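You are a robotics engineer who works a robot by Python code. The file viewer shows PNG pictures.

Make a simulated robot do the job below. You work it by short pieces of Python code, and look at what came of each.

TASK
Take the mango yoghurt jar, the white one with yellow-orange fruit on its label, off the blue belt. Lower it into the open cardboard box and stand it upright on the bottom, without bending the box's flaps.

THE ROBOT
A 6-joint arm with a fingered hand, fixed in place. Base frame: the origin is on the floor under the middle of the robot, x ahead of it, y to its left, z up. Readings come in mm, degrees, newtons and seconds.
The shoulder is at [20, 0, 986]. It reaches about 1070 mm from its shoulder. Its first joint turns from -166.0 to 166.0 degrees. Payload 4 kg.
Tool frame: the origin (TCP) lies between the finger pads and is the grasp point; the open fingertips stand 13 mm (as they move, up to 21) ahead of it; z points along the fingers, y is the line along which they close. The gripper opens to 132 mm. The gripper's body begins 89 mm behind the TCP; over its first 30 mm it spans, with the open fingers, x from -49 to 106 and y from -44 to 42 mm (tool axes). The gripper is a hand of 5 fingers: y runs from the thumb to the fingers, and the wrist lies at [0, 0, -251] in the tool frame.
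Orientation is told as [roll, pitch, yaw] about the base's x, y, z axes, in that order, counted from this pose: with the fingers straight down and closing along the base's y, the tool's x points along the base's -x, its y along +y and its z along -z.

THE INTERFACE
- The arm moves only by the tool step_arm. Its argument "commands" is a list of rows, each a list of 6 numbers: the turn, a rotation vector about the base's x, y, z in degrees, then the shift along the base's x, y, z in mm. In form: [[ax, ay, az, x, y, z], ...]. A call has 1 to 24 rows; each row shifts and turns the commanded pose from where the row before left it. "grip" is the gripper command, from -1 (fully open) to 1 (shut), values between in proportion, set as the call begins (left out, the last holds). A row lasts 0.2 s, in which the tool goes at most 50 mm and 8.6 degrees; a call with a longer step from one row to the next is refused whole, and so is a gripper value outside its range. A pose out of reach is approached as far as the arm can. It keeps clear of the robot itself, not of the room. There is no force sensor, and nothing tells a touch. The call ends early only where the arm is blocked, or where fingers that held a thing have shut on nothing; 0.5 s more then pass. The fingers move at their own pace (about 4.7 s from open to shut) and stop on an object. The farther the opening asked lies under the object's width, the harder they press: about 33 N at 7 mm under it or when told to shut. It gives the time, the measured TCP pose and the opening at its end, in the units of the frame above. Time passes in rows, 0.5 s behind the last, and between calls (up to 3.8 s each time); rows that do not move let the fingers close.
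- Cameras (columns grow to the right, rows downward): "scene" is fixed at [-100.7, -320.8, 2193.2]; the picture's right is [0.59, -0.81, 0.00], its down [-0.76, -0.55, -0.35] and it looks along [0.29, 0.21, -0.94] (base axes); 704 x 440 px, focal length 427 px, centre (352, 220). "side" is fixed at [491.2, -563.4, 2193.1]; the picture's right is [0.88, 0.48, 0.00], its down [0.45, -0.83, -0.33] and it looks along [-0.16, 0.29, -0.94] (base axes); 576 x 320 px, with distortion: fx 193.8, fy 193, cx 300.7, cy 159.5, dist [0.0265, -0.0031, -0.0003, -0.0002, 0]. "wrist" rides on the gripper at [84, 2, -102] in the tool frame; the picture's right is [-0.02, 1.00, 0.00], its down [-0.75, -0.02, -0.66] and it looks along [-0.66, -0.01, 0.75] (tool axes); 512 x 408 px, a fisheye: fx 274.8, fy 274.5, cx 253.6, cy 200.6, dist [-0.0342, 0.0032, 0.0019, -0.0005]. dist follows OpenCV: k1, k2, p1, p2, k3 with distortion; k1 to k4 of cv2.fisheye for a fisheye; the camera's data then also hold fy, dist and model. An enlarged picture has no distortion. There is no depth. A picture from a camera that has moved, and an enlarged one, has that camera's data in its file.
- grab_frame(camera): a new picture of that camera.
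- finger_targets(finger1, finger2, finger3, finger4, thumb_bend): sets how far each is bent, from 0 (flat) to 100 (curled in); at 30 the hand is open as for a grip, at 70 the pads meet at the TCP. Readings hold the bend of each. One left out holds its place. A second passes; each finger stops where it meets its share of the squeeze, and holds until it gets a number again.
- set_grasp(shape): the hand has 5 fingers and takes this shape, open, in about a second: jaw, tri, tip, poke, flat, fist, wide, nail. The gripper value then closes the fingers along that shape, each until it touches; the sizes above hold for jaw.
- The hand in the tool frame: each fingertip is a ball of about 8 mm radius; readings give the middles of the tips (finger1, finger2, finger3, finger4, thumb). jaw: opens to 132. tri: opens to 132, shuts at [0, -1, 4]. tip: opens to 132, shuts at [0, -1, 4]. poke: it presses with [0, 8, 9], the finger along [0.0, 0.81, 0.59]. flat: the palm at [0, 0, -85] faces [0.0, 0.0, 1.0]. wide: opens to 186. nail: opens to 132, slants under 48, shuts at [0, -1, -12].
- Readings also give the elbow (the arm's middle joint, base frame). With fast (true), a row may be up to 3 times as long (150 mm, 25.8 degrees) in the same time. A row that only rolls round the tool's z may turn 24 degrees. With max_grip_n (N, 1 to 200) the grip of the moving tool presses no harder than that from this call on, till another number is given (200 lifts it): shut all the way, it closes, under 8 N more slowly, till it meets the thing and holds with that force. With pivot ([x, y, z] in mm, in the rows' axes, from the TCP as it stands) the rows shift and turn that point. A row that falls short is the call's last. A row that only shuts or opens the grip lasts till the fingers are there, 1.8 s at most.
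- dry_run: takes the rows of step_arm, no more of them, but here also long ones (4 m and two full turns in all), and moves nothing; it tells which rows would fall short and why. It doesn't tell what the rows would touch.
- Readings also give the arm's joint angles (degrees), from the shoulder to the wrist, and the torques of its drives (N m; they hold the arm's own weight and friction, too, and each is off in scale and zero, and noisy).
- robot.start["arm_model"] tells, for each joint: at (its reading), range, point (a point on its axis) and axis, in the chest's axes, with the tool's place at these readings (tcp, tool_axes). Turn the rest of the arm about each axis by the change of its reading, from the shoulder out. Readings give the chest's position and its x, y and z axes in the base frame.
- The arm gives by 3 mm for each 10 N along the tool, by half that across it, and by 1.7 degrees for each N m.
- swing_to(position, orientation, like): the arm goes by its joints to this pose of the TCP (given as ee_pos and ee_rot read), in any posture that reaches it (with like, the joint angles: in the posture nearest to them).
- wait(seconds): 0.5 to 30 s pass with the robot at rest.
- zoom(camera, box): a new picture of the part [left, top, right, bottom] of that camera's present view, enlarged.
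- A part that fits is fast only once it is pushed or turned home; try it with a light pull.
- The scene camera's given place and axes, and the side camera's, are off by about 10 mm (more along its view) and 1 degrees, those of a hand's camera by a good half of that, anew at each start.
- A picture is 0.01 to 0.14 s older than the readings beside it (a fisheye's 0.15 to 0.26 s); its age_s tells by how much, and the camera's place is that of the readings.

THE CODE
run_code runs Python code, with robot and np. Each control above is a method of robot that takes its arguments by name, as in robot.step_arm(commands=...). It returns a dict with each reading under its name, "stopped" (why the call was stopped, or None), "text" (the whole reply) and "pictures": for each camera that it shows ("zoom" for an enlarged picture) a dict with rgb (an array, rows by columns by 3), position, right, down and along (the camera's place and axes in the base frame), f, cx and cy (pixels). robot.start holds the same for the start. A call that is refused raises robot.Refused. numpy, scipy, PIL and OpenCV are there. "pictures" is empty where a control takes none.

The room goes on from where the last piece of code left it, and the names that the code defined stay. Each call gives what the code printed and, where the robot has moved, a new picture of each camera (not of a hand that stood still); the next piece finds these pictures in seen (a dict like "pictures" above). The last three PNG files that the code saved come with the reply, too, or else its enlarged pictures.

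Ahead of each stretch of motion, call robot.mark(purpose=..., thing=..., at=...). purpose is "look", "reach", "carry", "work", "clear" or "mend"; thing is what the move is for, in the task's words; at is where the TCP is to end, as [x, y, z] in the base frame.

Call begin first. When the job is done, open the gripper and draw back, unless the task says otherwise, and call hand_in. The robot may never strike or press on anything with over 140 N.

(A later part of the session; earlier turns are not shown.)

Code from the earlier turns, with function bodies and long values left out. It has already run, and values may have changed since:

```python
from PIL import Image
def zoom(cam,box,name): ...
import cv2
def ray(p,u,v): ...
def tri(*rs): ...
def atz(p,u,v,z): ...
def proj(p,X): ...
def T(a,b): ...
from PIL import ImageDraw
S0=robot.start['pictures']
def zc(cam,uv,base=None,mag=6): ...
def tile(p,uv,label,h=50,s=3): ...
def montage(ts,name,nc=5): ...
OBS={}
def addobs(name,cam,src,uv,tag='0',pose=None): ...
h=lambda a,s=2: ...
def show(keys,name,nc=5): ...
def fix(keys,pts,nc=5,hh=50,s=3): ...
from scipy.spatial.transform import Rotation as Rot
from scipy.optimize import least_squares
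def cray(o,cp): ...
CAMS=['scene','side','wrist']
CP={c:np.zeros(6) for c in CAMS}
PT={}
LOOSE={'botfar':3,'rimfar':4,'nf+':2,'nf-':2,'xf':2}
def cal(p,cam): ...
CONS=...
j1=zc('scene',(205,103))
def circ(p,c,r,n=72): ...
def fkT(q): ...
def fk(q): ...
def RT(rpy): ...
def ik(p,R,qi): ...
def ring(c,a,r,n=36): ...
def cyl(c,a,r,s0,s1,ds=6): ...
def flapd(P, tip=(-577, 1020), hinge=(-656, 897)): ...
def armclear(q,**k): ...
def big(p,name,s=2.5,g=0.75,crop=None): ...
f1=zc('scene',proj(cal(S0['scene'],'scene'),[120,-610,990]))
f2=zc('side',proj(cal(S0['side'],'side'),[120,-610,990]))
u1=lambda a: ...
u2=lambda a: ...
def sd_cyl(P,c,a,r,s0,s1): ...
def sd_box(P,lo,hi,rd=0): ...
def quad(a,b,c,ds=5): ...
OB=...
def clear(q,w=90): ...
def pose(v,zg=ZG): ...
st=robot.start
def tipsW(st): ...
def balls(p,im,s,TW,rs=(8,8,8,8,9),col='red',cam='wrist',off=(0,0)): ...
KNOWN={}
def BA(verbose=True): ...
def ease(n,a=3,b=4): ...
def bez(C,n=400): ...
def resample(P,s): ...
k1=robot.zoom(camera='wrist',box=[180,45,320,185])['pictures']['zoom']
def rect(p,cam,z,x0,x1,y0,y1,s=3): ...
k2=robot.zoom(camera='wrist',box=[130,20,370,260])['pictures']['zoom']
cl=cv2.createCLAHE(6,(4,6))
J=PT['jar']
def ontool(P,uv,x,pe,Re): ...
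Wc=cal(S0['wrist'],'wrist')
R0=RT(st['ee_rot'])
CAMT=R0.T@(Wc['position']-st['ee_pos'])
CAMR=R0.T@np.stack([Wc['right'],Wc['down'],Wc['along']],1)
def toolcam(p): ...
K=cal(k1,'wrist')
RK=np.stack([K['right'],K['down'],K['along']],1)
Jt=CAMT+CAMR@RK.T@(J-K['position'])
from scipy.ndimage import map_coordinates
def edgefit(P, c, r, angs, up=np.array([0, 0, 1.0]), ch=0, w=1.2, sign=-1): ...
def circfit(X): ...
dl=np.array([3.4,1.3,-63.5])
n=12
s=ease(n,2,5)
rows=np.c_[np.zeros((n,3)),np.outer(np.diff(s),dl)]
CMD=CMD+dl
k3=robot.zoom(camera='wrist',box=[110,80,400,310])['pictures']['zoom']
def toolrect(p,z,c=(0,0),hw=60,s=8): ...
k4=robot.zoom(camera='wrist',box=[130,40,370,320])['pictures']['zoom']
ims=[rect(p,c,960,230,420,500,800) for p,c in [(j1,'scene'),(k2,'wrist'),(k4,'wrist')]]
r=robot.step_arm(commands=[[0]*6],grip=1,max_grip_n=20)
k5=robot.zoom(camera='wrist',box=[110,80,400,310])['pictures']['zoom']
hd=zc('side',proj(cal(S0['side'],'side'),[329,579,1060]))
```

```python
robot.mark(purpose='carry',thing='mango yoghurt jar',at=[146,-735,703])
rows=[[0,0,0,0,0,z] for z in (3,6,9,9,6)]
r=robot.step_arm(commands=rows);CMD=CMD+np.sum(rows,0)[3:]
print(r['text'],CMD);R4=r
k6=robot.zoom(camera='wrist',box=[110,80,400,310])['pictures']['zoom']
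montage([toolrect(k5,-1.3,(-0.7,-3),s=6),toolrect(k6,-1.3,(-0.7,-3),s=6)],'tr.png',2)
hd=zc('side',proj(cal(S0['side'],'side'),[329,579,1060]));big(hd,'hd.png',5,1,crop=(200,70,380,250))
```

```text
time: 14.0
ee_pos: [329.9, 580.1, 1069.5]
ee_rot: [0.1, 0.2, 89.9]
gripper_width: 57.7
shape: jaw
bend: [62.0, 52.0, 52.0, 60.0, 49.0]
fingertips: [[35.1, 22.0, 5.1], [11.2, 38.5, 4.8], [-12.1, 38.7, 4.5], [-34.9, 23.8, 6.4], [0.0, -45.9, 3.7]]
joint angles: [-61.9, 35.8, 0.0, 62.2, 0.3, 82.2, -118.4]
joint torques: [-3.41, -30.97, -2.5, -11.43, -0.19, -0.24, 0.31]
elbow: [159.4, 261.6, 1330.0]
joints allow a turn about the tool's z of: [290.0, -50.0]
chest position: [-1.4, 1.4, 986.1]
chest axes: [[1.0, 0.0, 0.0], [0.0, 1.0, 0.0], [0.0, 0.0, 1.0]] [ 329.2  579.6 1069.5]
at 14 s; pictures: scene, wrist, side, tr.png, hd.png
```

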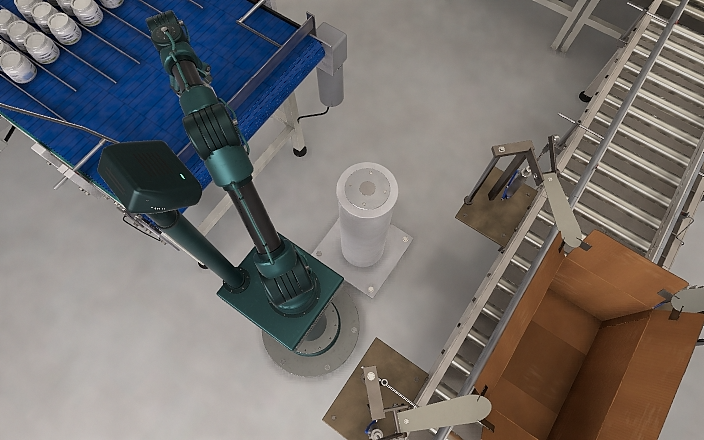

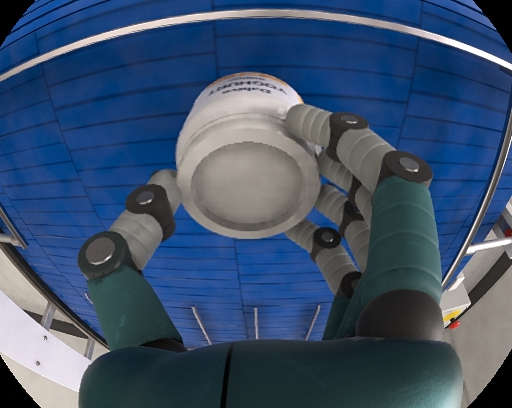

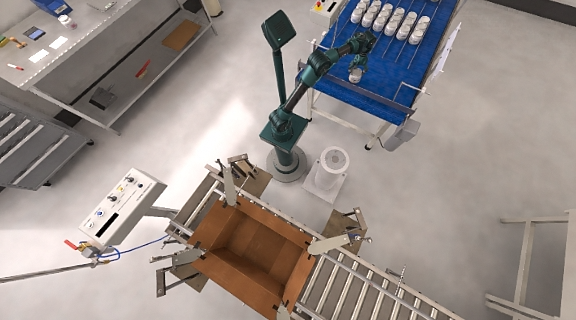

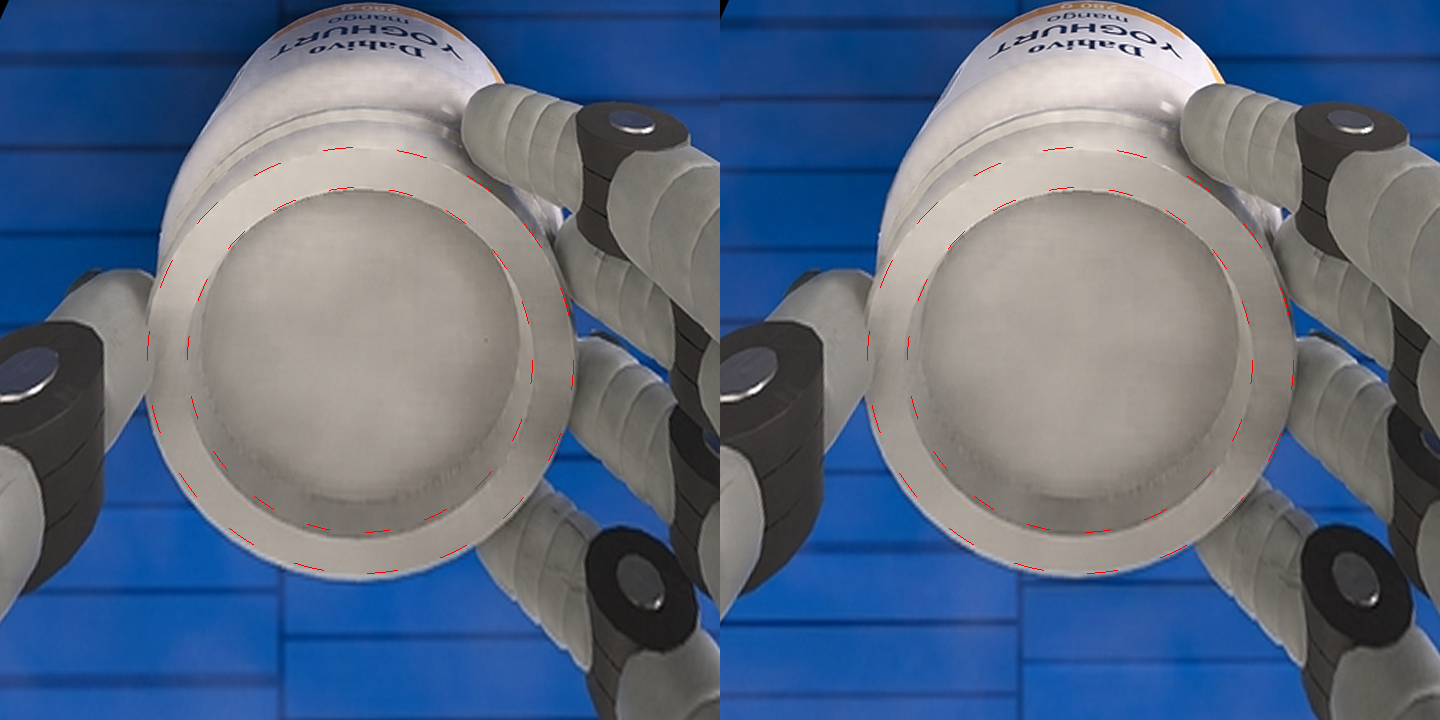

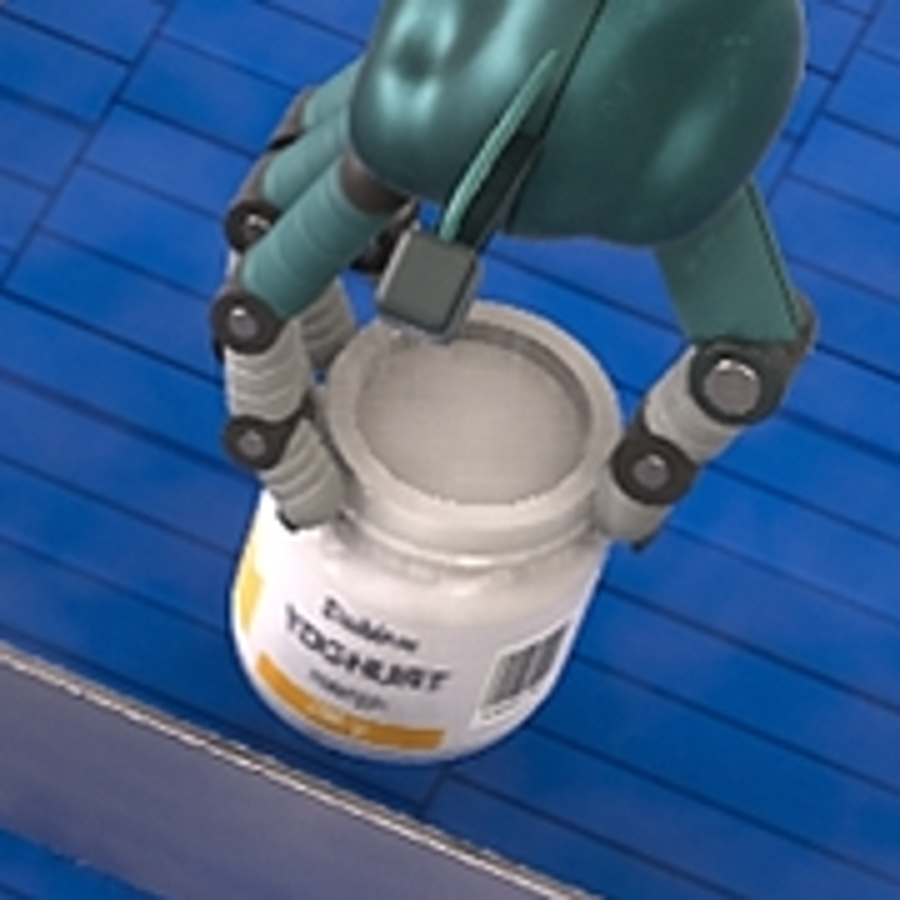

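```python
from scipy.interpolate import BSpline
C=np.array([CMD,[329,580,1165],[400,450,1185],[530,150,1185],[500,-200,1185],[330,-480,1180],[200,-640,1150],[152,-725,1040],[150,-737,960],[150,-737,900]])
kn=np.r_[[0]*3,np.linspace(0,1,len(C)-2),[1]*3];PP=BSpline(kn,C,3)(np.linspace(0,1,1500))
s=np.r_[ease(24,4,2)*0.52,0.52+0.48*ease(24,2,6)[1:]];P=resample(PP,s)
yw=90-240*np.clip((s-0.04)/0.80,0,1)
rows=np.c_[np.zeros((48,2)),np.diff(yw),np.diff(P,axis=0)]
print(np.linalg.norm(rows[:,3:],axis=1).max(),np.abs(rows[:,2]).max())
OBs=OB;OB=np.concatenate([OB,quad((260,-578,1022),(586,-578,1022),(260,-656,899),8),quad((100,505,1030),(700,505,1030),(100,505,960),8)])
q=np.array(R4['joint angles'])
for i in range(0,49,2):
    q,e=ik(P[i],RT([0,0,yw[i]]),q);c=clear(q,75)
    print(i,P[i].round(),round(yw[i]),q.round(),round(e,2),round(min(c.values())),round(sd_cyl(OB,P[i],np.array([0,0,-1.]),46,0,78).min()))
OB=OBs
rr=np.array([rows[i:i+2].sum(0) for i in range(0,48,2)])
print(robot.dry_run(commands=rr.tolist())['text'])
fl0=zc('scene',proj(cal(S0['scene'],'scene'),[400,-600,1000]))
```

```text
41.49016692950516 7.428571428571445
0 [ 329.  580. 1070.] 90 [ -62.   36.    0.   63.    0.   82. -118.] 0.0 36 29
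2 [ 330.  578. 1094.] 90 [ -62.   35.    0.   59.    0.   86. -118.] 0.0 53 27
4 [ 342.  555. 1145.] 87 [ -60.   34.    0.   54.   -0.   92. -117.] 0.0 94 37
6 [ 377.  487. 1175.] 72 [ -54.   28.    0.   59.   -0.   93. -108.] 0.0 124 67
8 [ 413.  413. 1181.] 57 [ -46.   23.    0.   67.   -0.   90. -101.] 0.0 133 86
10 [ 447.  337. 1184.] 43 [-38.  19.   0.  72.   0.  89. -94.] 0.0 166 144
12 [ 475.  259. 1185.] 28 [-30.  16.   0.  76.   0.  87. -88.] 0.0 223 214
14 [ 497.  179. 1185.] 13 [-21.  14.   0.  79.   0.  87. -82.] 0.0 295 290
16 [ 509.   97. 1185.] -2 [-11.  13.   0.  81.   0.  86. -77.] 0.0 376 370
18 [ 511.   14. 1185.] -17 [ -2.  12.   0.  83.   0.  86. -72.] 0.0 446 452
20 [ 504.  -69. 1185.] -32 [  8.  11.   0.  83.   0.  86. -66.] 0.0 478 471
22 [ 488. -150. 1184.] -47 [ 18.  12.   0.  83.   0.  86. -61.] 0.0 408 391
24 [ 476. -190. 1184.] -54 [ 23.  12.   0.  82.   0.  86. -59.] 0.0 375 352
26 [ 463. -228. 1184.] -61 [ 27.  13.   0.  82.   0.  86. -56.] 0.0 343 316
28 [ 431. -301. 1183.] -76 [ 36.  14.   0.  80.   0.  86. -51.] 0.0 273 245
30 [ 393. -372. 1181.] -90 [ 45.  16.   0.  77.   0.  87. -45.] 0.0 213 179
32 [ 350. -440. 1177.] -104 [ 53.  20.   0.  72.   0.  88. -39.] 0.0 158 120
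34 [ 304. -506. 1171.] -119 [ 61.  24.   0.  66.   0.  90. -32.] 0.0 129 76
36 [ 257. -570. 1159.] -133 [ 67.  30.   0.  59.  -0.  92. -24.] 0.0 116 59
38 [ 211. -631. 1135.] -148 [ 73.  37.   0.  50.  -0.  93. -16.] 0.0 94 37
40 [ 176. -685. 1087.] -150 [ 77.  44.   0.  43.  -0.  92. -17.] 0.0 71 45
42 [ 156. -722. 1019.] -150 [ 79.  50.   0.  42.   0.  87. -19.] 0.0 64 39
44 [ 151. -734.  957.] -150 [ 80.  53.   0.  47.   0.  80. -20.] 0.0 42 31
46 [ 150. -737.  917.] -150 [ 80.  54.   0.  50.   0.  75. -20.] 0.0 25 33
48 [ 150. -737.  900.] -150 [ 80.  55.   0.  52.   0.  73. -20.] 0.0 25 33
every row is in reach
fingertips at the last pose, as now bent (base frame): [[191.0, -739.0, 895.0], [180.0, -765.0, 895.0], [159.0, -777.0, 895.0], [132.0, -775.0, 894.0], [127.0, -697.0, 897.0]]
at 14 s; pictures: scene, wrist, side, 098_zoom.png
```

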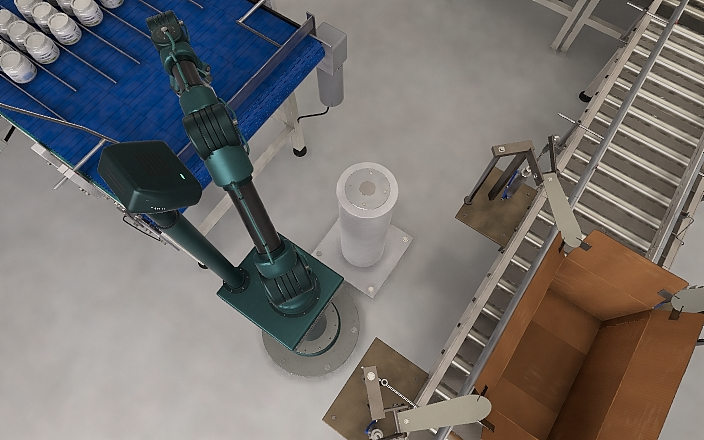

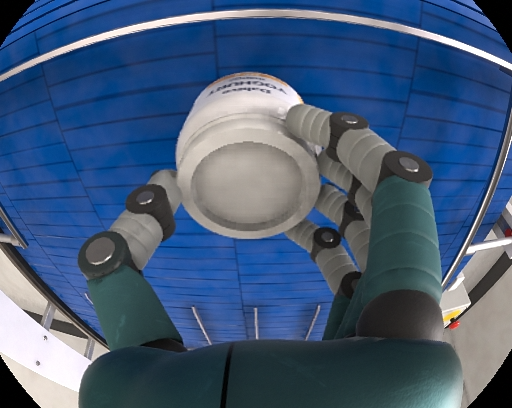

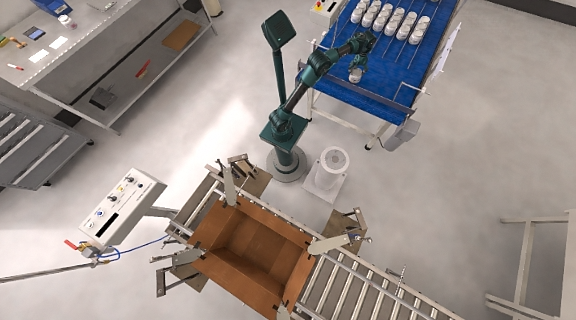

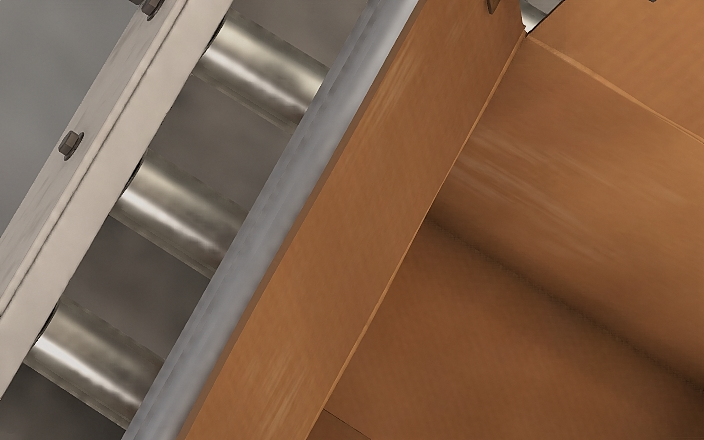

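```python
fs0=zc('side',proj(cal(S0['side'],'side'),[330,-620,1000]))
fc0=zc('scene',proj(cal(S0['scene'],'scene'),[120,-610,990]))
UVs=proj(cal(S0['side'],'side'),[330,-620,1000]);UVc=proj(cal(S0['scene'],'scene'),[120,-610,990]);UVl=proj(cal(S0['scene'],'scene'),[400,-600,1000])
robot.mark(purpose='carry',thing='mango yoghurt jar',at=[146,-735,703])
r=robot.step_arm(commands=rows[:24].tolist());print(r['stopped'],r['ee_pos'],r['gripper_width'])
if r['stopped'] is None and r['gripper_width']>50:
    r=robot.step_arm(commands=rows[24:].tolist());CMD=P[-1].copy()
print(r['text']);R5=r
k7=robot.zoom(camera='wrist',box=[110,80,400,310])['pictures']['zoom']
montage([toolrect(k6,-1.3,(-0.7,-3),s=6),toolrect(k7,-1.3,(-0.7,-3),s=6)],'tr.png',2)
v1=zc('side',proj(cal(S0['side'],'side'),[150,-737,950]));big(v1,'v1.png',3,0.8)
v2=zc('scene',proj(cal(S0['scene'],'scene'),[150,-737,950]));big(v2,'v2.png',2,0.8)
```

```text
None [475.3, -188.7, 1182.7] 57.7
time: 24.5
ee_pos: [150.6, -738.2, 900.0]
ee_rot: [-0.1, -0.3, -150.0]
gripper_width: 57.7
shape: jaw
bend: [61.0, 52.0, 52.0, 61.0, 49.0]
fingertips: [[35.1, 22.0, 5.1], [11.2, 38.5, 4.8], [-12.1, 38.8, 4.5], [-34.4, 24.6, 5.7], [0.0, -45.9, 3.7]]
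joint angles: [79.8, 54.8, 0.0, 51.6, 1.1, 73.5, -20.7]
joint torques: [-3.3, -37.08, -1.68, -10.58, -0.39, -0.26, 0.38]
elbow: [91.2, -388.4, 1214.4]
joints allow a turn about the tool's z of: [190.0, -150.0]
chest position: [-1.4, 1.4, 986.1]
chest axes: [[1.0, 0.0, 0.0], [0.0, 1.0, 0.0], [0.0, 0.0, 1.0]]
at 25 s; pictures: scene, wrist, side, tr.png, v1.png, v2.png
```

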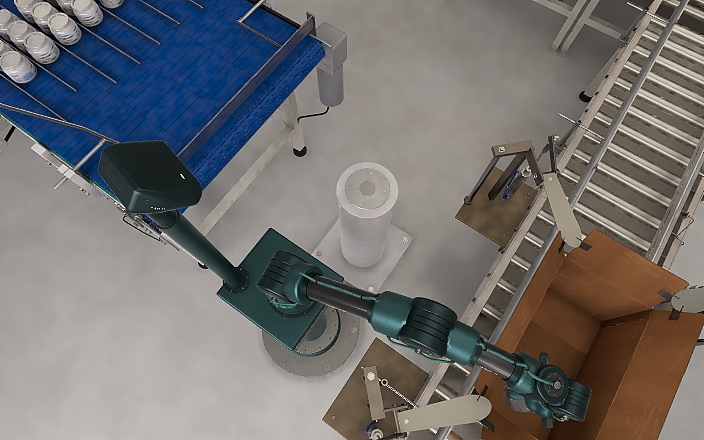

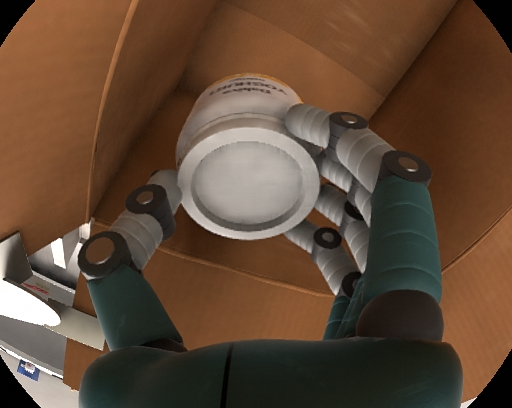

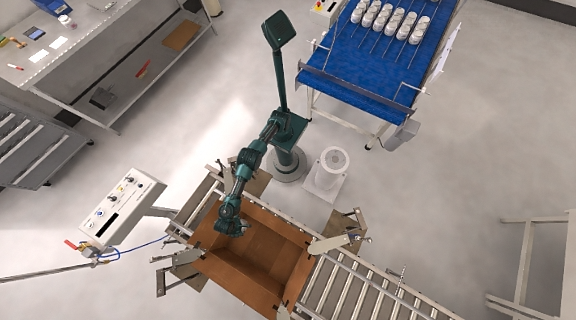

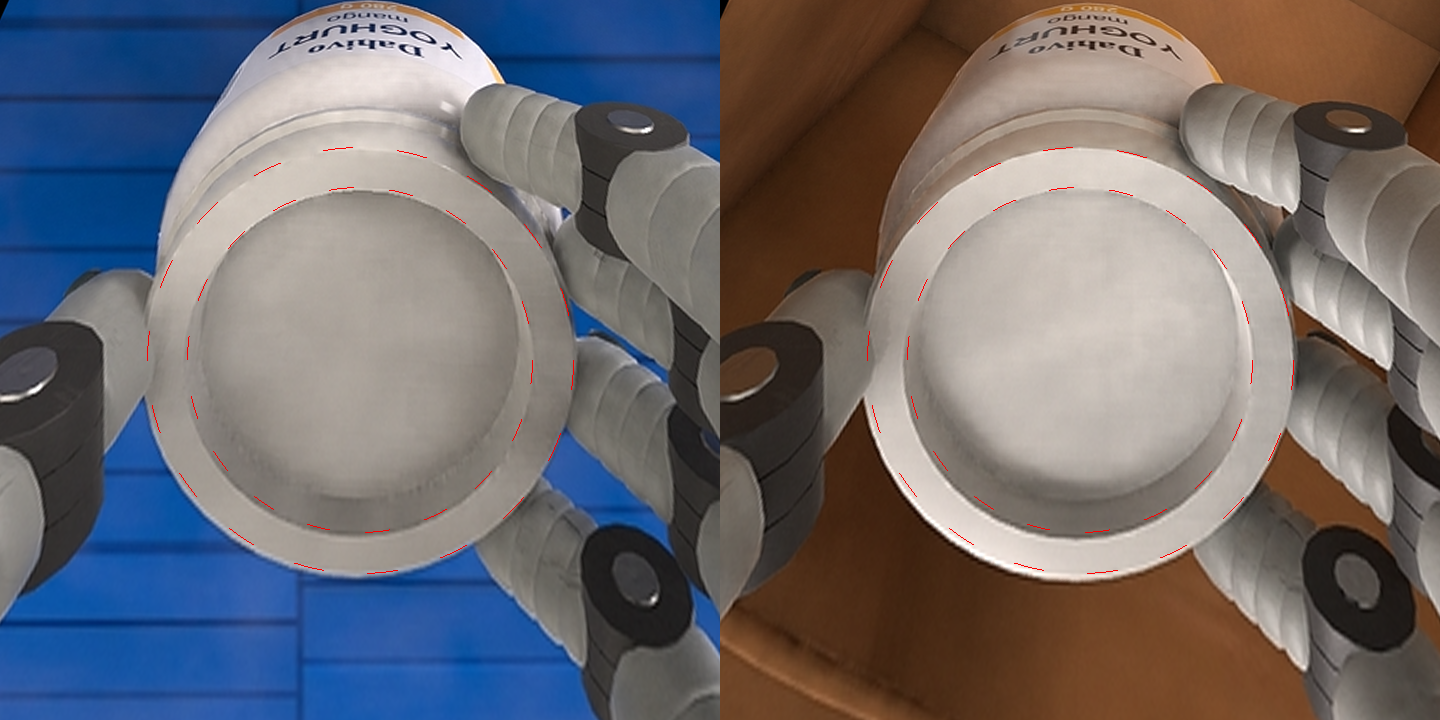

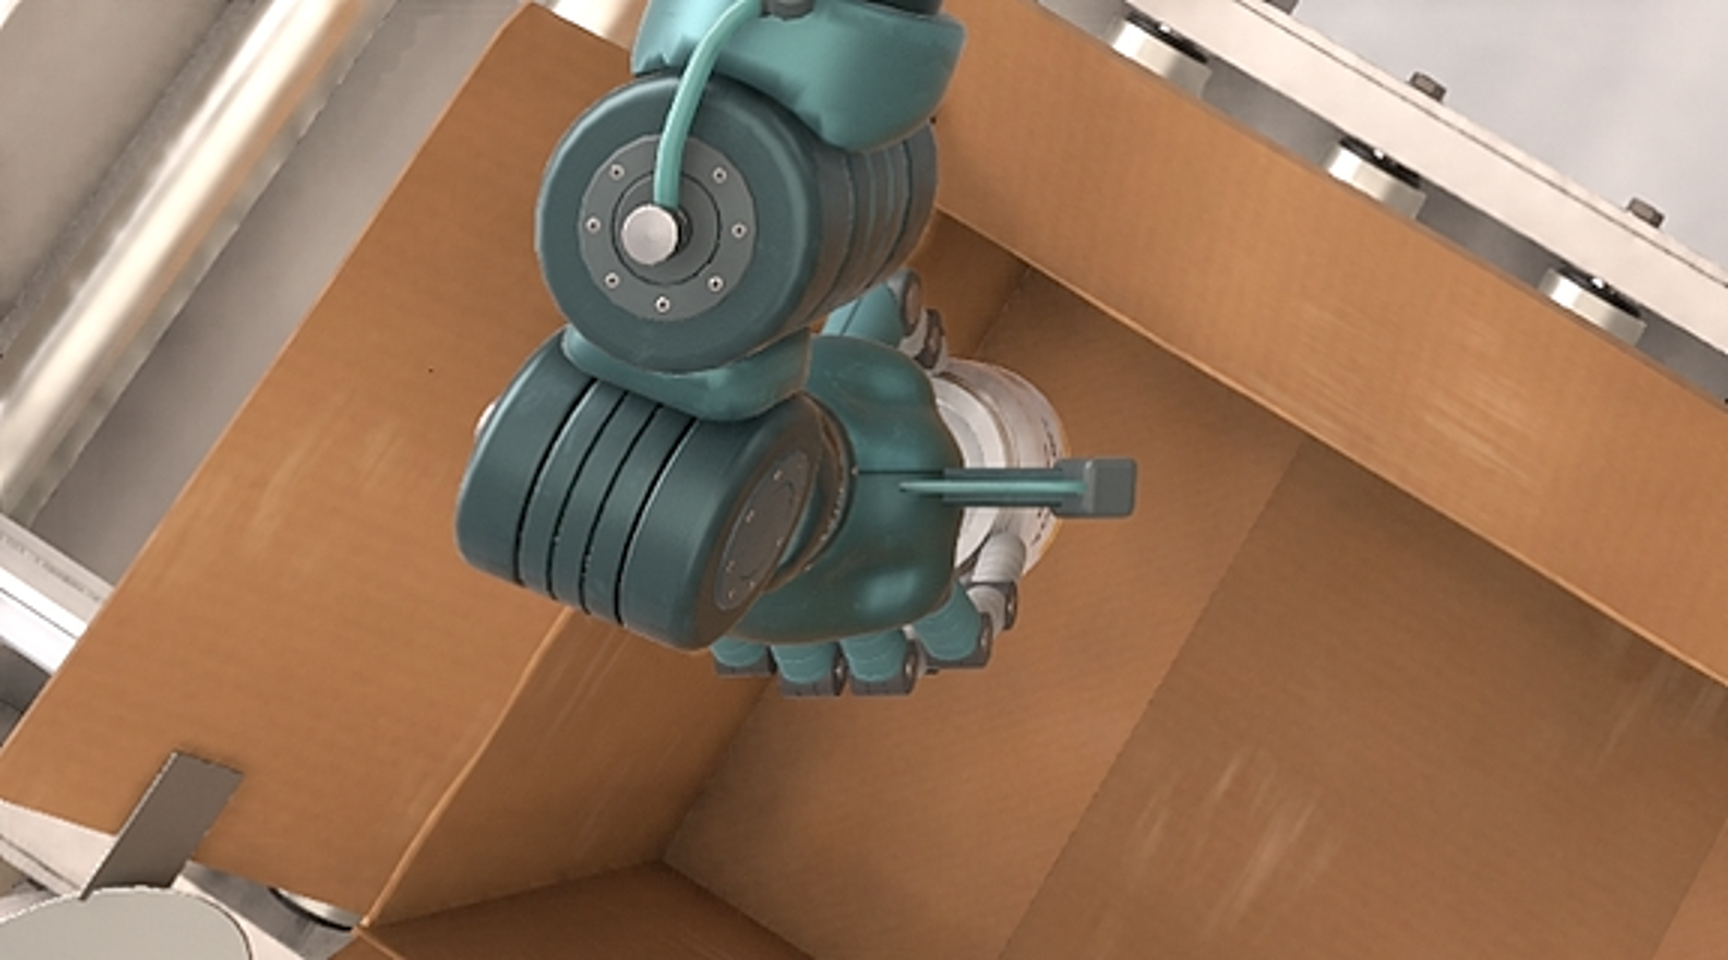

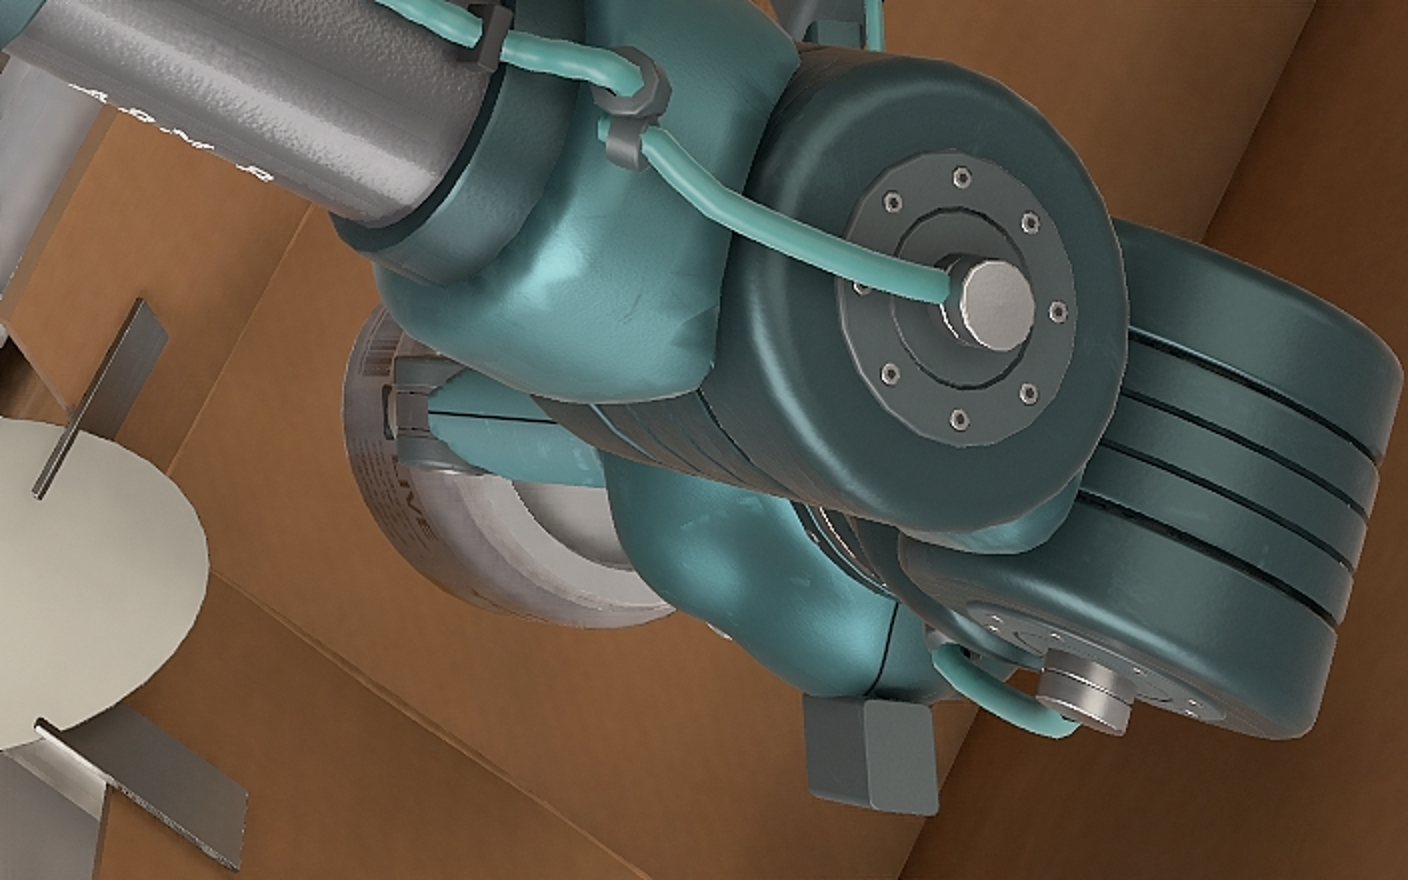

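```python
CUR=seen;S5=seen
q5=R5['joint angles'];print(fk(q5)[0],R5['ee_pos'])
q5i,_=ik(np.array(R5['ee_pos']),RT(R5['ee_rot']),q5);print(q5i.round(2))
T3=fkT(q5i)[3];capX=T3[0]@PT['J4cap']+T3[1]
print('cap model',capX.round(1),'seen',tri(ray(cal(v1,'side'),650/3,235/3),ray(cal(v2,'scene'),998/2,306/2)))
pe,Re=np.array(R5['ee_pos']),RT(R5['ee_rot'])
V2=cal(v2,'scene')
for z in [-110,-120,-130]:
    out=[]
    for uv in [(872,810),(938,815),(810,794),(866,700),(932,705)]:
        o,d=ray(V2,uv[0]/2,uv[1]/2);o=Re.T@(o-pe);d=Re.T@d;out.append((o+d*(z-o[2])/d[2]).round(0)[:2])
    print(z,out)
for z in [-55]:
    o,d=ray(V2,398/2,412/2);o=Re.T@(o-pe);d=Re.T@d;print('thumb',(o+d*(z-o[2])/d[2]).round(0))
W5=cal(seen['wrist'],'wrist')
im=big(seen['wrist'],None,3,0.7);d=ImageDraw.Draw(im)
def seg(d,P,a,b,s,col):
    d.line([tuple(proj(P,np.array(a)+(np.array(b)-np.array(a))*t)*s) for t in np.linspace(0,1,30)],fill=col)
def boxlines(d,W,s,rim=True):
    for z,col in [(625.6,'cyan')]+([(897,'lime')] if rim else []):
        seg(d,W,(71,-657,z),(71,-941,z),s,col);seg(d,W,(71,-657,z),(300,-656,z),s,col);seg(d,W,(71,-941,z),(300,-941,z),s,col)
    seg(d,W,(211,-657,625.6),(211,-941,625.6),s,'cyan')
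boxlines(d,W5,3);im.save('w5.png')
x1=robot.zoom(camera='wrist',box=[140,0,440,150])['pictures']['zoom']
x2=robot.zoom(camera='wrist',box=[0,150,150,330])['pictures']['zoom']
a=rect(x1,'wrist',625.6,40,330,-970,-630,3);b=rect(v1,'side',625.6,40,330,-970,-630,3)
Image.fromarray(np.concatenate([cl.apply(k[...,0]) for k in (a,b)],1)).save('rb.png')
big(x2,'x2.png',2.5,0.7)
```

```text
[ 149.79681837 -737.97064489  901.58437686] [150.6, -738.2, 900.0]
[ 79.74  54.99   0.    51.44   1.13  73.54 -20.82]
cap model [ 141.9 -674.9 1229.9] seen (array([ 142.3, -673.3, 1233.4]), [0.1, 0.1])
-110 [array([-70.,   5.]), array([-70.,  19.]), array([-68.,  -7.]), array([-49.,   6.]), array([-49.,  19.])]
-120 [array([-70.,   1.]), array([-70.,  15.]), array([-68., -12.]), array([-49.,   1.]), array([-49.,  15.])]
-130 [array([-69.,  -3.]), array([-69.,  10.]), array([-67., -16.]), array([-49.,  -3.]), array([-48.,  11.])]
thumb [ -1. -72. -55.]
at 25 s; pictures: w5.png, rb.png, x2.png
```

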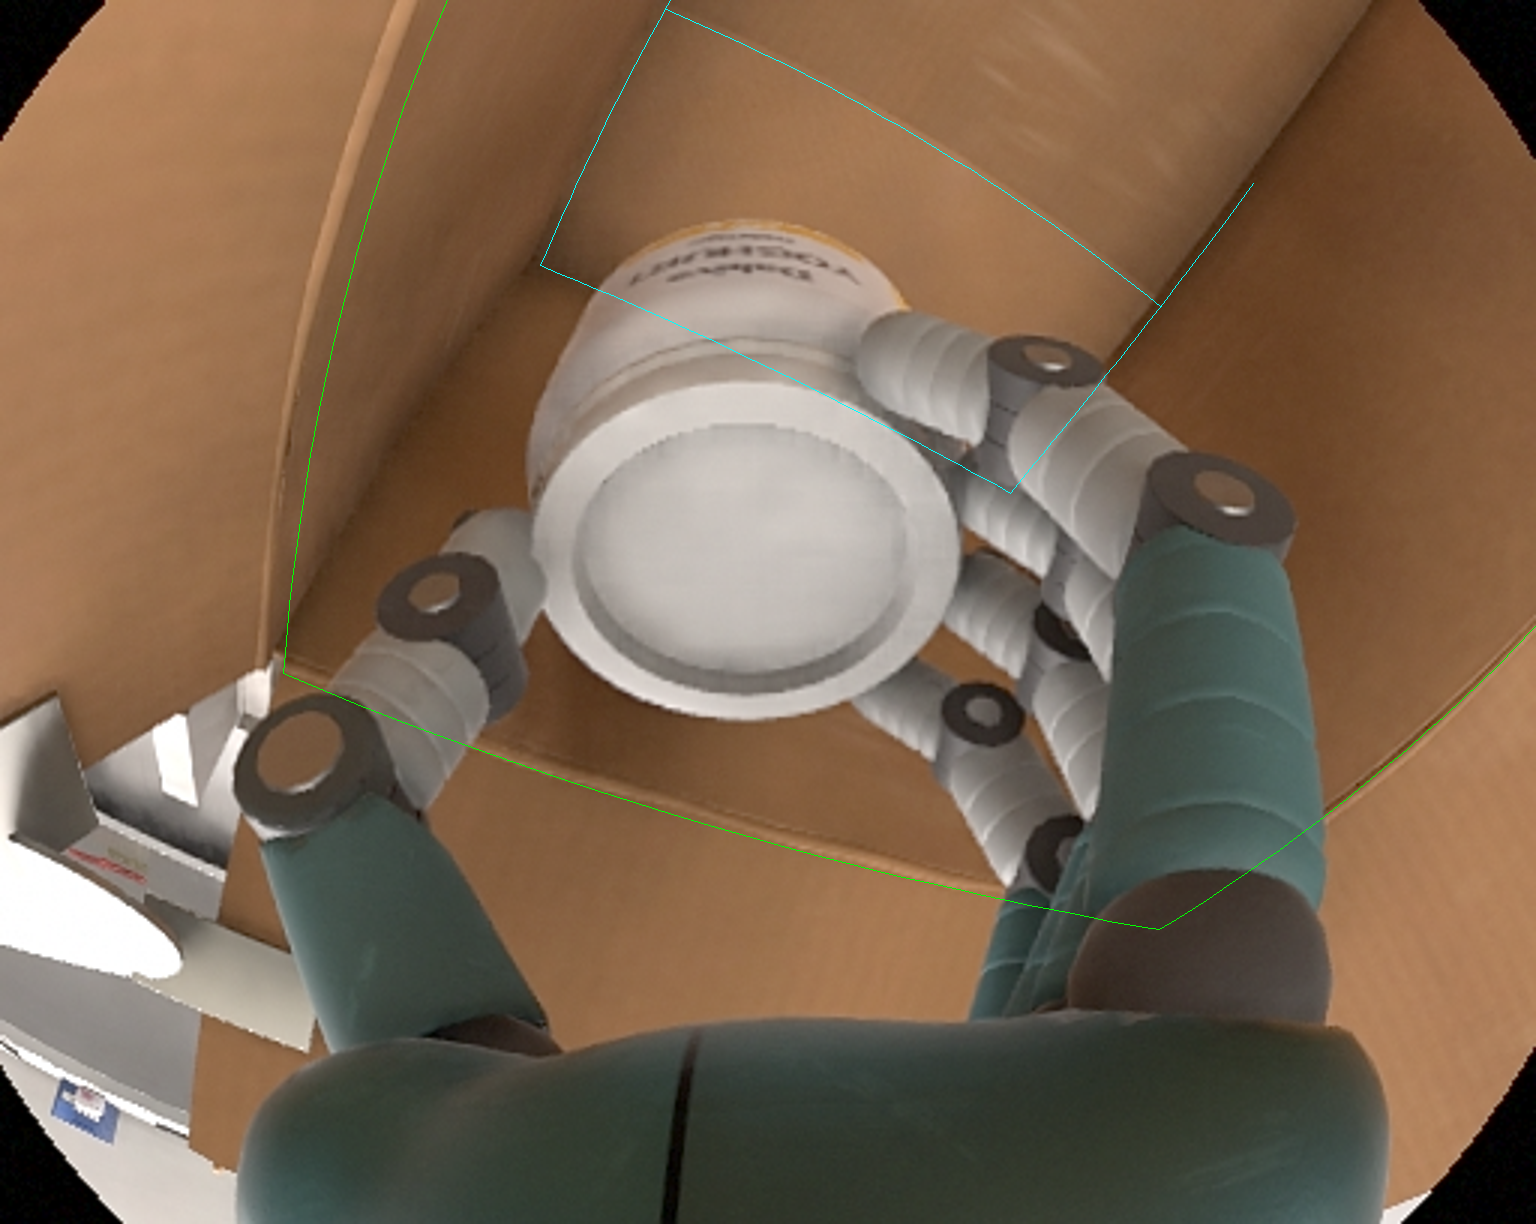

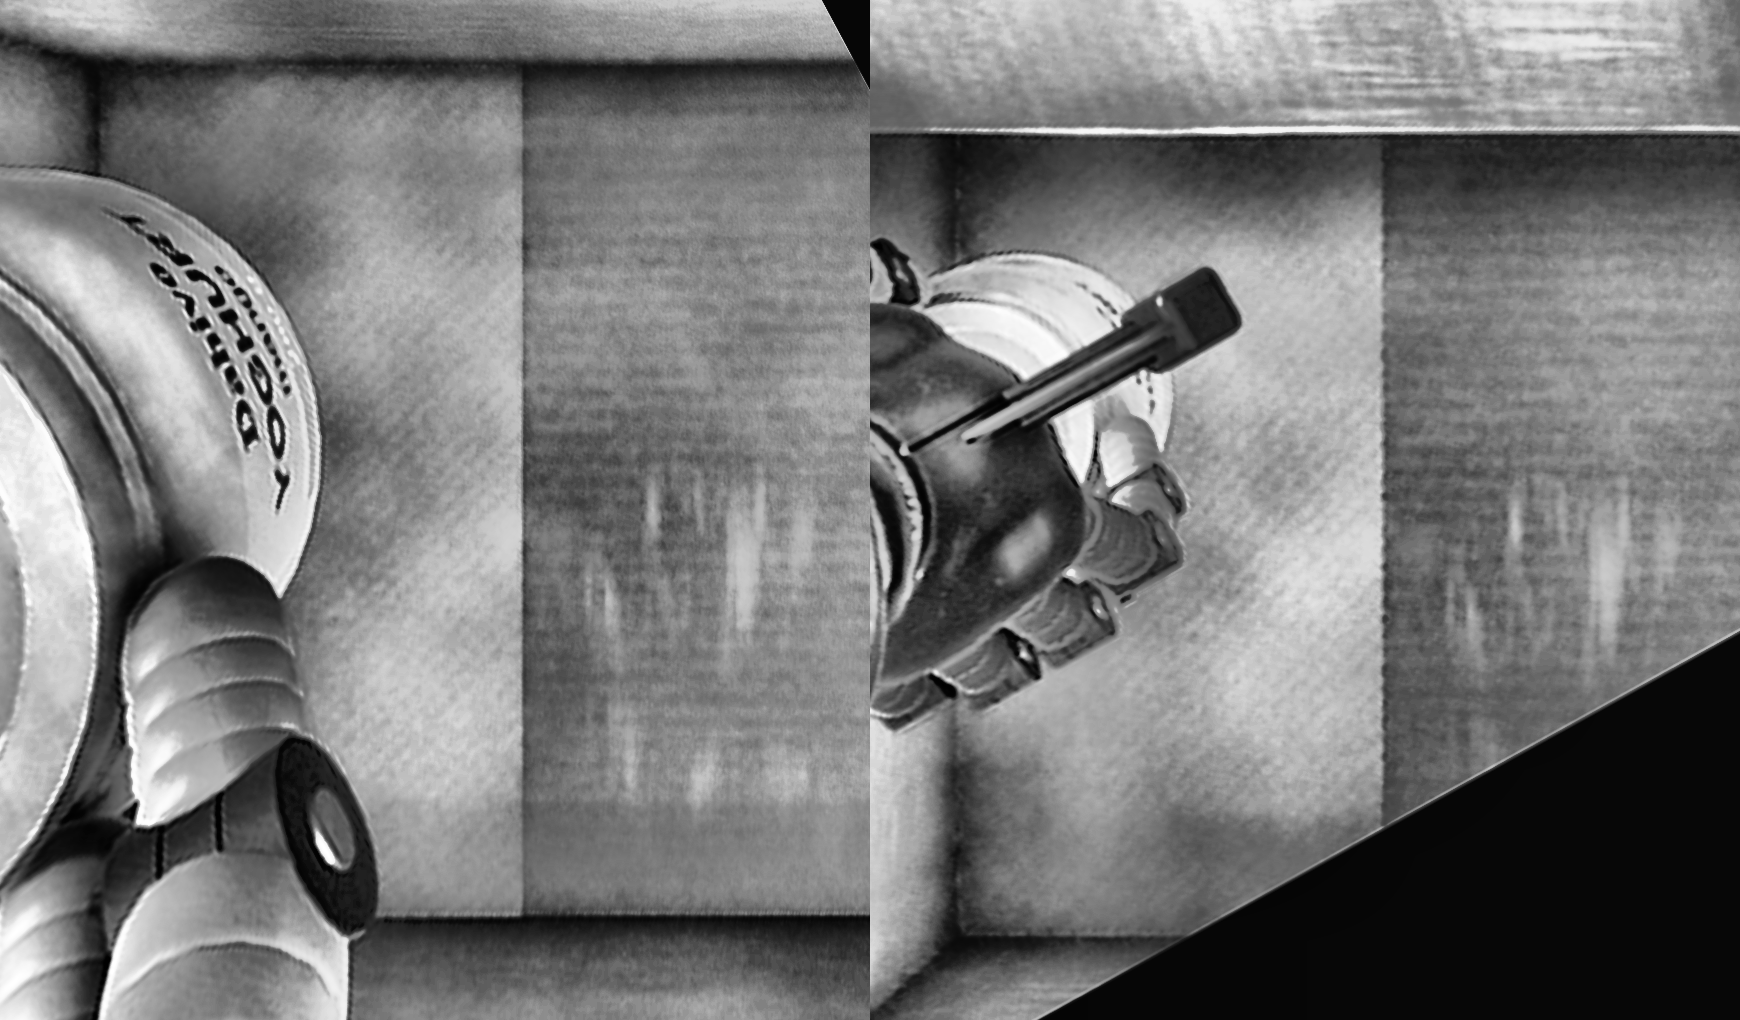

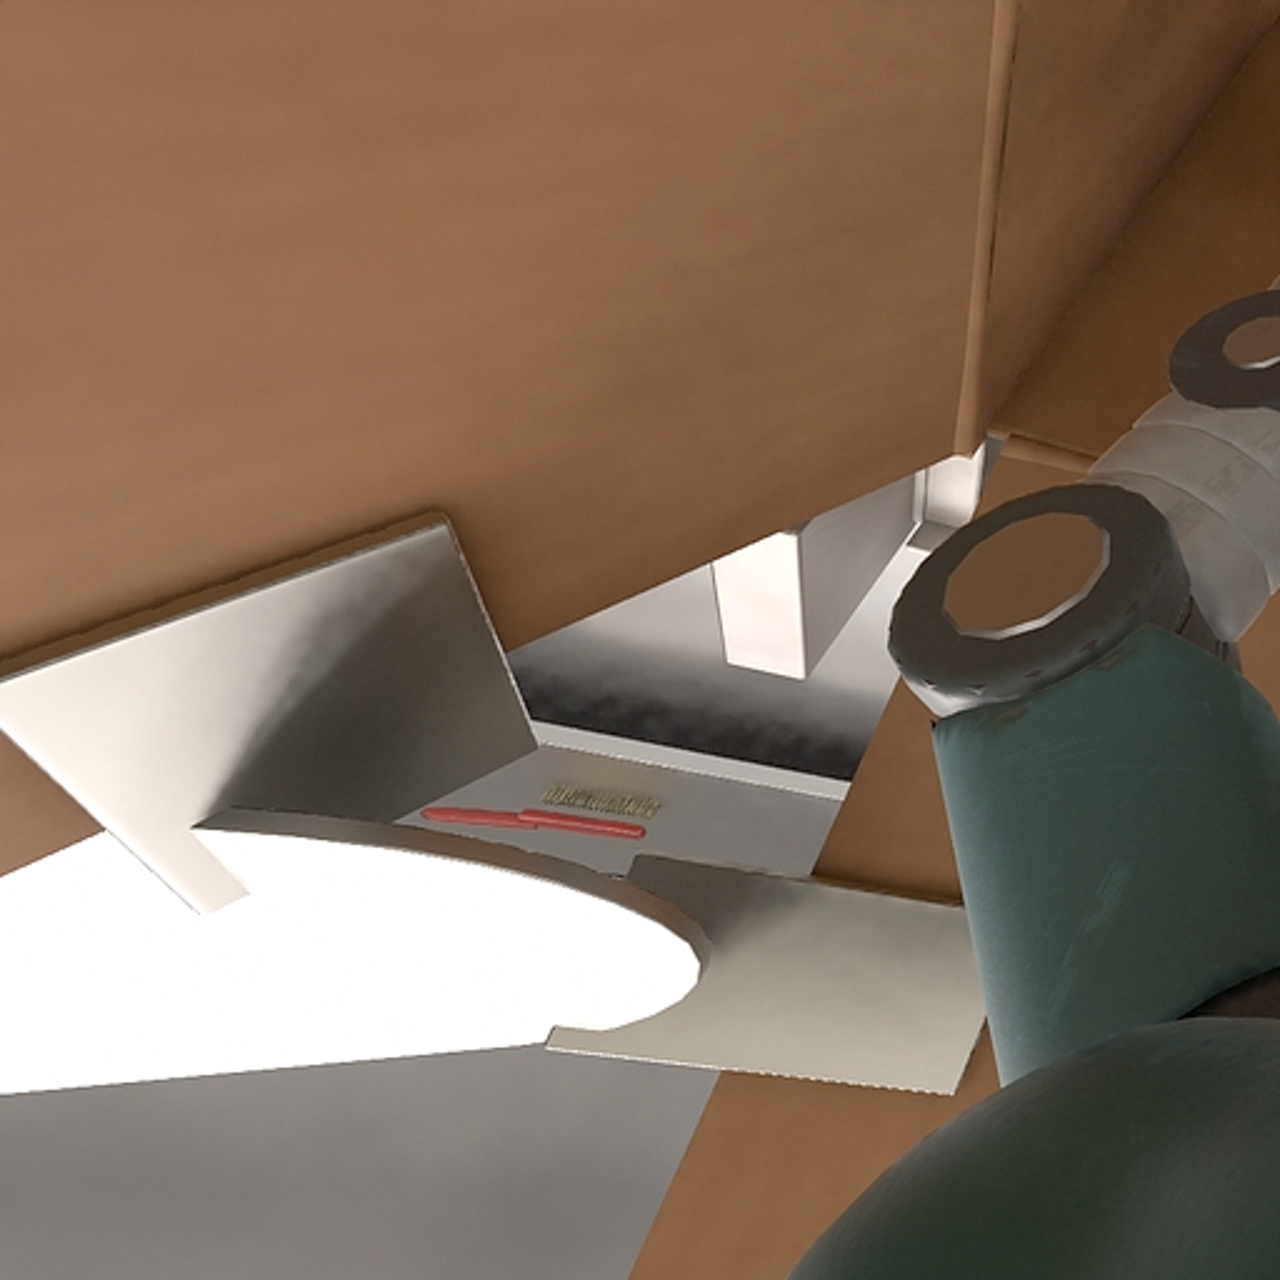

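```python
OBS[('clipA','wrist','5')]=dict(p=x2,uv=np.array([202,912])/2.5)
OBS[('clipD','wrist','5')]=dict(p=x2,uv=np.array([443,520])/2.5)
OBS[('clipC','wrist','5')]=dict(p=x2,uv=np.array([547,1047])/2.5);OBS[('clipC','scene','5')]=dict(p=v2,uv=np.array([42,719])/2);OBS[('clipC','side','0')]=dict(p=f2,uv=u2((56,400)))
OBS[('clipE','wrist','5')]=dict(p=x2,uv=np.array([953,1093])/2.5);OBS[('clipE','scene','5')]=dict(p=v2,uv=np.array([240,867])/2)
X1=cal(x1,'wrist');V1=cal(v1,'side')
OBS[('fe2','wrist','5')]=dict(p=x1,uv=proj(X1,[40+522.5/3,-630-916/3,625.6]))
OBS[('sc','wrist','5')]=dict(p=x1,uv=proj(X1,[40+653.5/3,-630-511/3,625.6]));OBS[('sc','side','5')]=dict(p=v1,uv=proj(V1,[40+644.5/3,-630-525/3,625.6]));LOOSE['sc']=2
OBS[('cap5','side','5')]=dict(p=v1,uv=np.array([650,235])/3);OBS[('cap5','scene','5')]=dict(p=v2,uv=np.array([998,306])/2)
CONS.append(lambda P,T=T3:(P['cap5']-(T[0]@np.r_[425.7,-182.9,P['J4cap'][2]]+T[1]))/1.5)
for i in range(5): OBS[('tip%d'%i,'wrist','T')]=OBS.pop(('tip%d'%i,'wrist','0'))
DP={}
def BA(verbose=True):
    names=sorted({k[0] for k in OBS});names=[n for n in names if sum(k[0]==n for k in OBS)>1 or n in KNOWN]
    X0=[KNOWN[n][0] if n in KNOWN else tri(*[cray(o,CP[k[1]]) for k,o in OBS.items() if k[0]==n])[0] for n in names]
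    ob=[(k,o) for k,o in OBS.items() if k[0] in names]
    tags=sorted({k[2] for k,o in ob if k[1]=='wrist' and k[2]!='T'});nt=len(tags);m=18+6*nt
    ti=np.array([tags.index(k[2]) if k[1]=='wrist' and k[2] in tags else nt for k,o in ob])
    Rs=np.array([np.stack([o['p']['right'],o['p']['down'],o['p']['along']],1) for k,o in ob])
    Ps=np.array([o['p']['position'] for k,o in ob]);dc=np.array([R.T@ray(o['p'],*o['uv'])[1] for R,(k,o) in zip(Rs,ob)])
    ci=np.array([CAMS.index(k[1]) for k,o in ob]);pi=np.array([names.index(k[0]) for k,o in ob])
    sg=np.array([{'scene':.0004,'side':.0006,'wrist':.0015}[k[1]]*LOOSE.get(k[0],1) for k,o in ob])
    def rs(x):
        C=x[:18].reshape(3,6);D=np.r_[x[18:m].reshape(-1,6),np.zeros((1,6))];X=x[m:].reshape(-1,3);E=C[ci]+D[ti]
        P=Ps+np.einsum('nij,nj->ni',Rs,E[:,3:]);d=np.einsum('nij,nj->ni',Rs,Rot.from_rotvec(np.radians(E[:,:3])).apply(dc))
        v=X[pi]-P;v/=np.linalg.norm(v,axis=1)[:,None]
        r=[(np.cross(v,d)/sg[:,None]).ravel(),(C/np.array([[.7,.7,.7,7,7,14]]*2+[[.4,.4,.4,4,4,7]])).ravel(),(D[:-1]/[.15,.15,.15,1,1,1]).ravel()]
        PP=dict(zip(names,X));r+= [np.array(c(PP),float) for c in CONS]
        return np.concatenate(r)
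    s=least_squares(rs,np.concatenate([np.concatenate([CP[c] for c in CAMS]),np.zeros(6*nt),np.ravel(X0)]),loss='soft_l1',f_scale=2)
    sd=np.sqrt(np.diag(np.linalg.inv(s.jac.T@s.jac)))
    for i,c in enumerate(CAMS): CP[c]=s.x[6*i:6*i+6];print(c,CP[c].round(2),sd[6*i:6*i+6].round(2))
    for i,t in enumerate(tags): DP[t]=s.x[18+6*i:24+6*i];print(t,DP[t].round(2))
    e=np.linalg.norm(s.fun[:3*len(ob)].reshape(-1,3),axis=1)
    for i,n in enumerate(names):
        PT[n]=s.x[m+3*i:m+3+3*i]
        if verbose is True or (verbose and n in verbose): print(n,PT[n].round(1),sd[m+3*i:m+3+3*i].round(1),e[pi==i].round(1))
    print('cons',s.fun[3*len(ob)+m:].round(1))
BA(['jar','fe2','fe1','sc','nf-o','nf-','nf+','bA','bD','clipA','clipB','clipC','clipD','clipE','cap5','J4cap','fA'])
F1,F2=cal(f1,'scene'),cal(f2,'side')
for z in [1015,1025]:
    print(z,[atz(F1,*u1(a),z)[:2] for a in [(422,690),(542,478),(703,172),(803,0)]],[atz(F2,*u2(a),z)[:2] for a in [(600,308),(880,468),(1200,660),(1320,730)]])
print('rim',[atz(F1,*u1(a),897)[:2] for a in [(600,1050),(822,643),(1163,0),(660,1203),(825,1318)]],[atz(F2,*u2(a),897)[:2] for a in [(392,697),(730,905),(140,1078)]])
```

```text
scene [ 0.12  0.29  0.79 -1.99 -1.68  5.56] [0.1  0.09 0.07 2.17 2.27 1.8 ]
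side [ 0.31 -0.12 -0.53  5.17  3.86  2.51] [0.1  0.1  0.08 2.23 2.19 1.95]
wrist [-0.15 -0.15  0.33 -0.72  0.53 -5.24] [0.14 0.16 0.11 0.57 0.42 0.51]
0 [ 0.06  0.09 -0.01  0.31 -0.3   0.23]
1 [-0.04 -0.1   0.06  0.18  0.21 -0.2 ]
5 [-0.04  0.02  0.01  0.29  0.68  0.46]
J4cap [ 426.3 -183.4 1502.7] [1.1 1.1 1.7] [0.1 0.3]
bA [355.2 771.7 960.8] [1.6 3.1 3. ] [0.5 0.8 0.8]
bD [356.  683.7 960.4] [1.5 2.7 3.3] [0.5 0.2 0.3]
cap5 [ 143.2 -673.1 1229.6] [1.  1.  1.7] [0.4 0.4]
clipA [  52.5 -614.2  965. ] [1.1 1.  1.2] [0.7 0.6 0.4]
clipB [ 101.3 -613.6  964.3] [1.1 1.1 2.2] [0.  0.1]
clipC [  13.3 -637.3  965. ] [1.1 1.1 1.2] [0.8 0.5 1. ]
clipD [ 101.4 -627.4  943.4] [1.  1.  1.2] [0.7 0.6 0.2]
clipE [  12.5 -686.1  964.7] [1.2 1.1 1.2] [0.3 0.4]
fA [ 649.9 -141.1   26. ] [2.7 1.8 6.7] [0.5 0.7 0.1]
fe1 [ 444.9 -938.5  622.4] [1.7 2.  2.8] [0.3 0.4]
fe2 [ 212.9 -939.3  622.4] [1.4 2.  2.8] [0.  0.1 0. ]
jar [ 329.5  579.7 1037.4] [1.1 1.6 2.4] [0.5 1.  0.5]
nf+ [ 584.8 -576.3 1017.3] [1.5 1.4 2.2] [0.3 0.2 0.2]
nf- [  72.  -580.2 1015.3] [1.3 1.4 3.6] [0.1 0.1]
nf-o [  72.1 -577.1 1016.6] [1.  1.1 2.1] [0.3 0.4]
sc [ 256.8 -802.7  623.3] [1.6 2.8 9.6] [0.1 0.2]
cons [ 0.3 -0.2 -0.1 -0.  -0.2  1.   0.  -0.5  0.2 -0.   0.2  1.2 -0.   0.5  0.2 -0.   0.1 -0.4  0.2 -0.2 -0.5  0.2 -0.4 -0.  -0.  -0.   0.8  0.6  0.7]
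1015 [array([  95. , -578.9]), array([ 130.6, -579.1]), array([ 182. , -577.9]), array([ 212.3, -578.4])] [array([ 103.3, -577.3]), array([ 158.8, -576.6]), array([ 222., -577.]), array([ 245.3, -576.8])]
1025 [array([  93.4, -576.7]), array([ 128.6, -576.9]), array([ 179.6, -575.7]), array([ 209.7, -576.2])] [array([ 106.7, -577.2]), array([ 161.7, -576.5]), array([ 224.4, -576.8]), array([ 247.4, -576.7])]
rim [array([  84.1, -653.8]), array([ 157.3, -654. ]), array([ 277.5, -653. ]), array([  70.1, -672. ]), array([  70.3, -700.8])] [array([  70.9, -654.2]), array([ 144.6, -654.7]), array([  70.2, -729.6])]
at 25 s; pictures: none, as the robot has not moved
```

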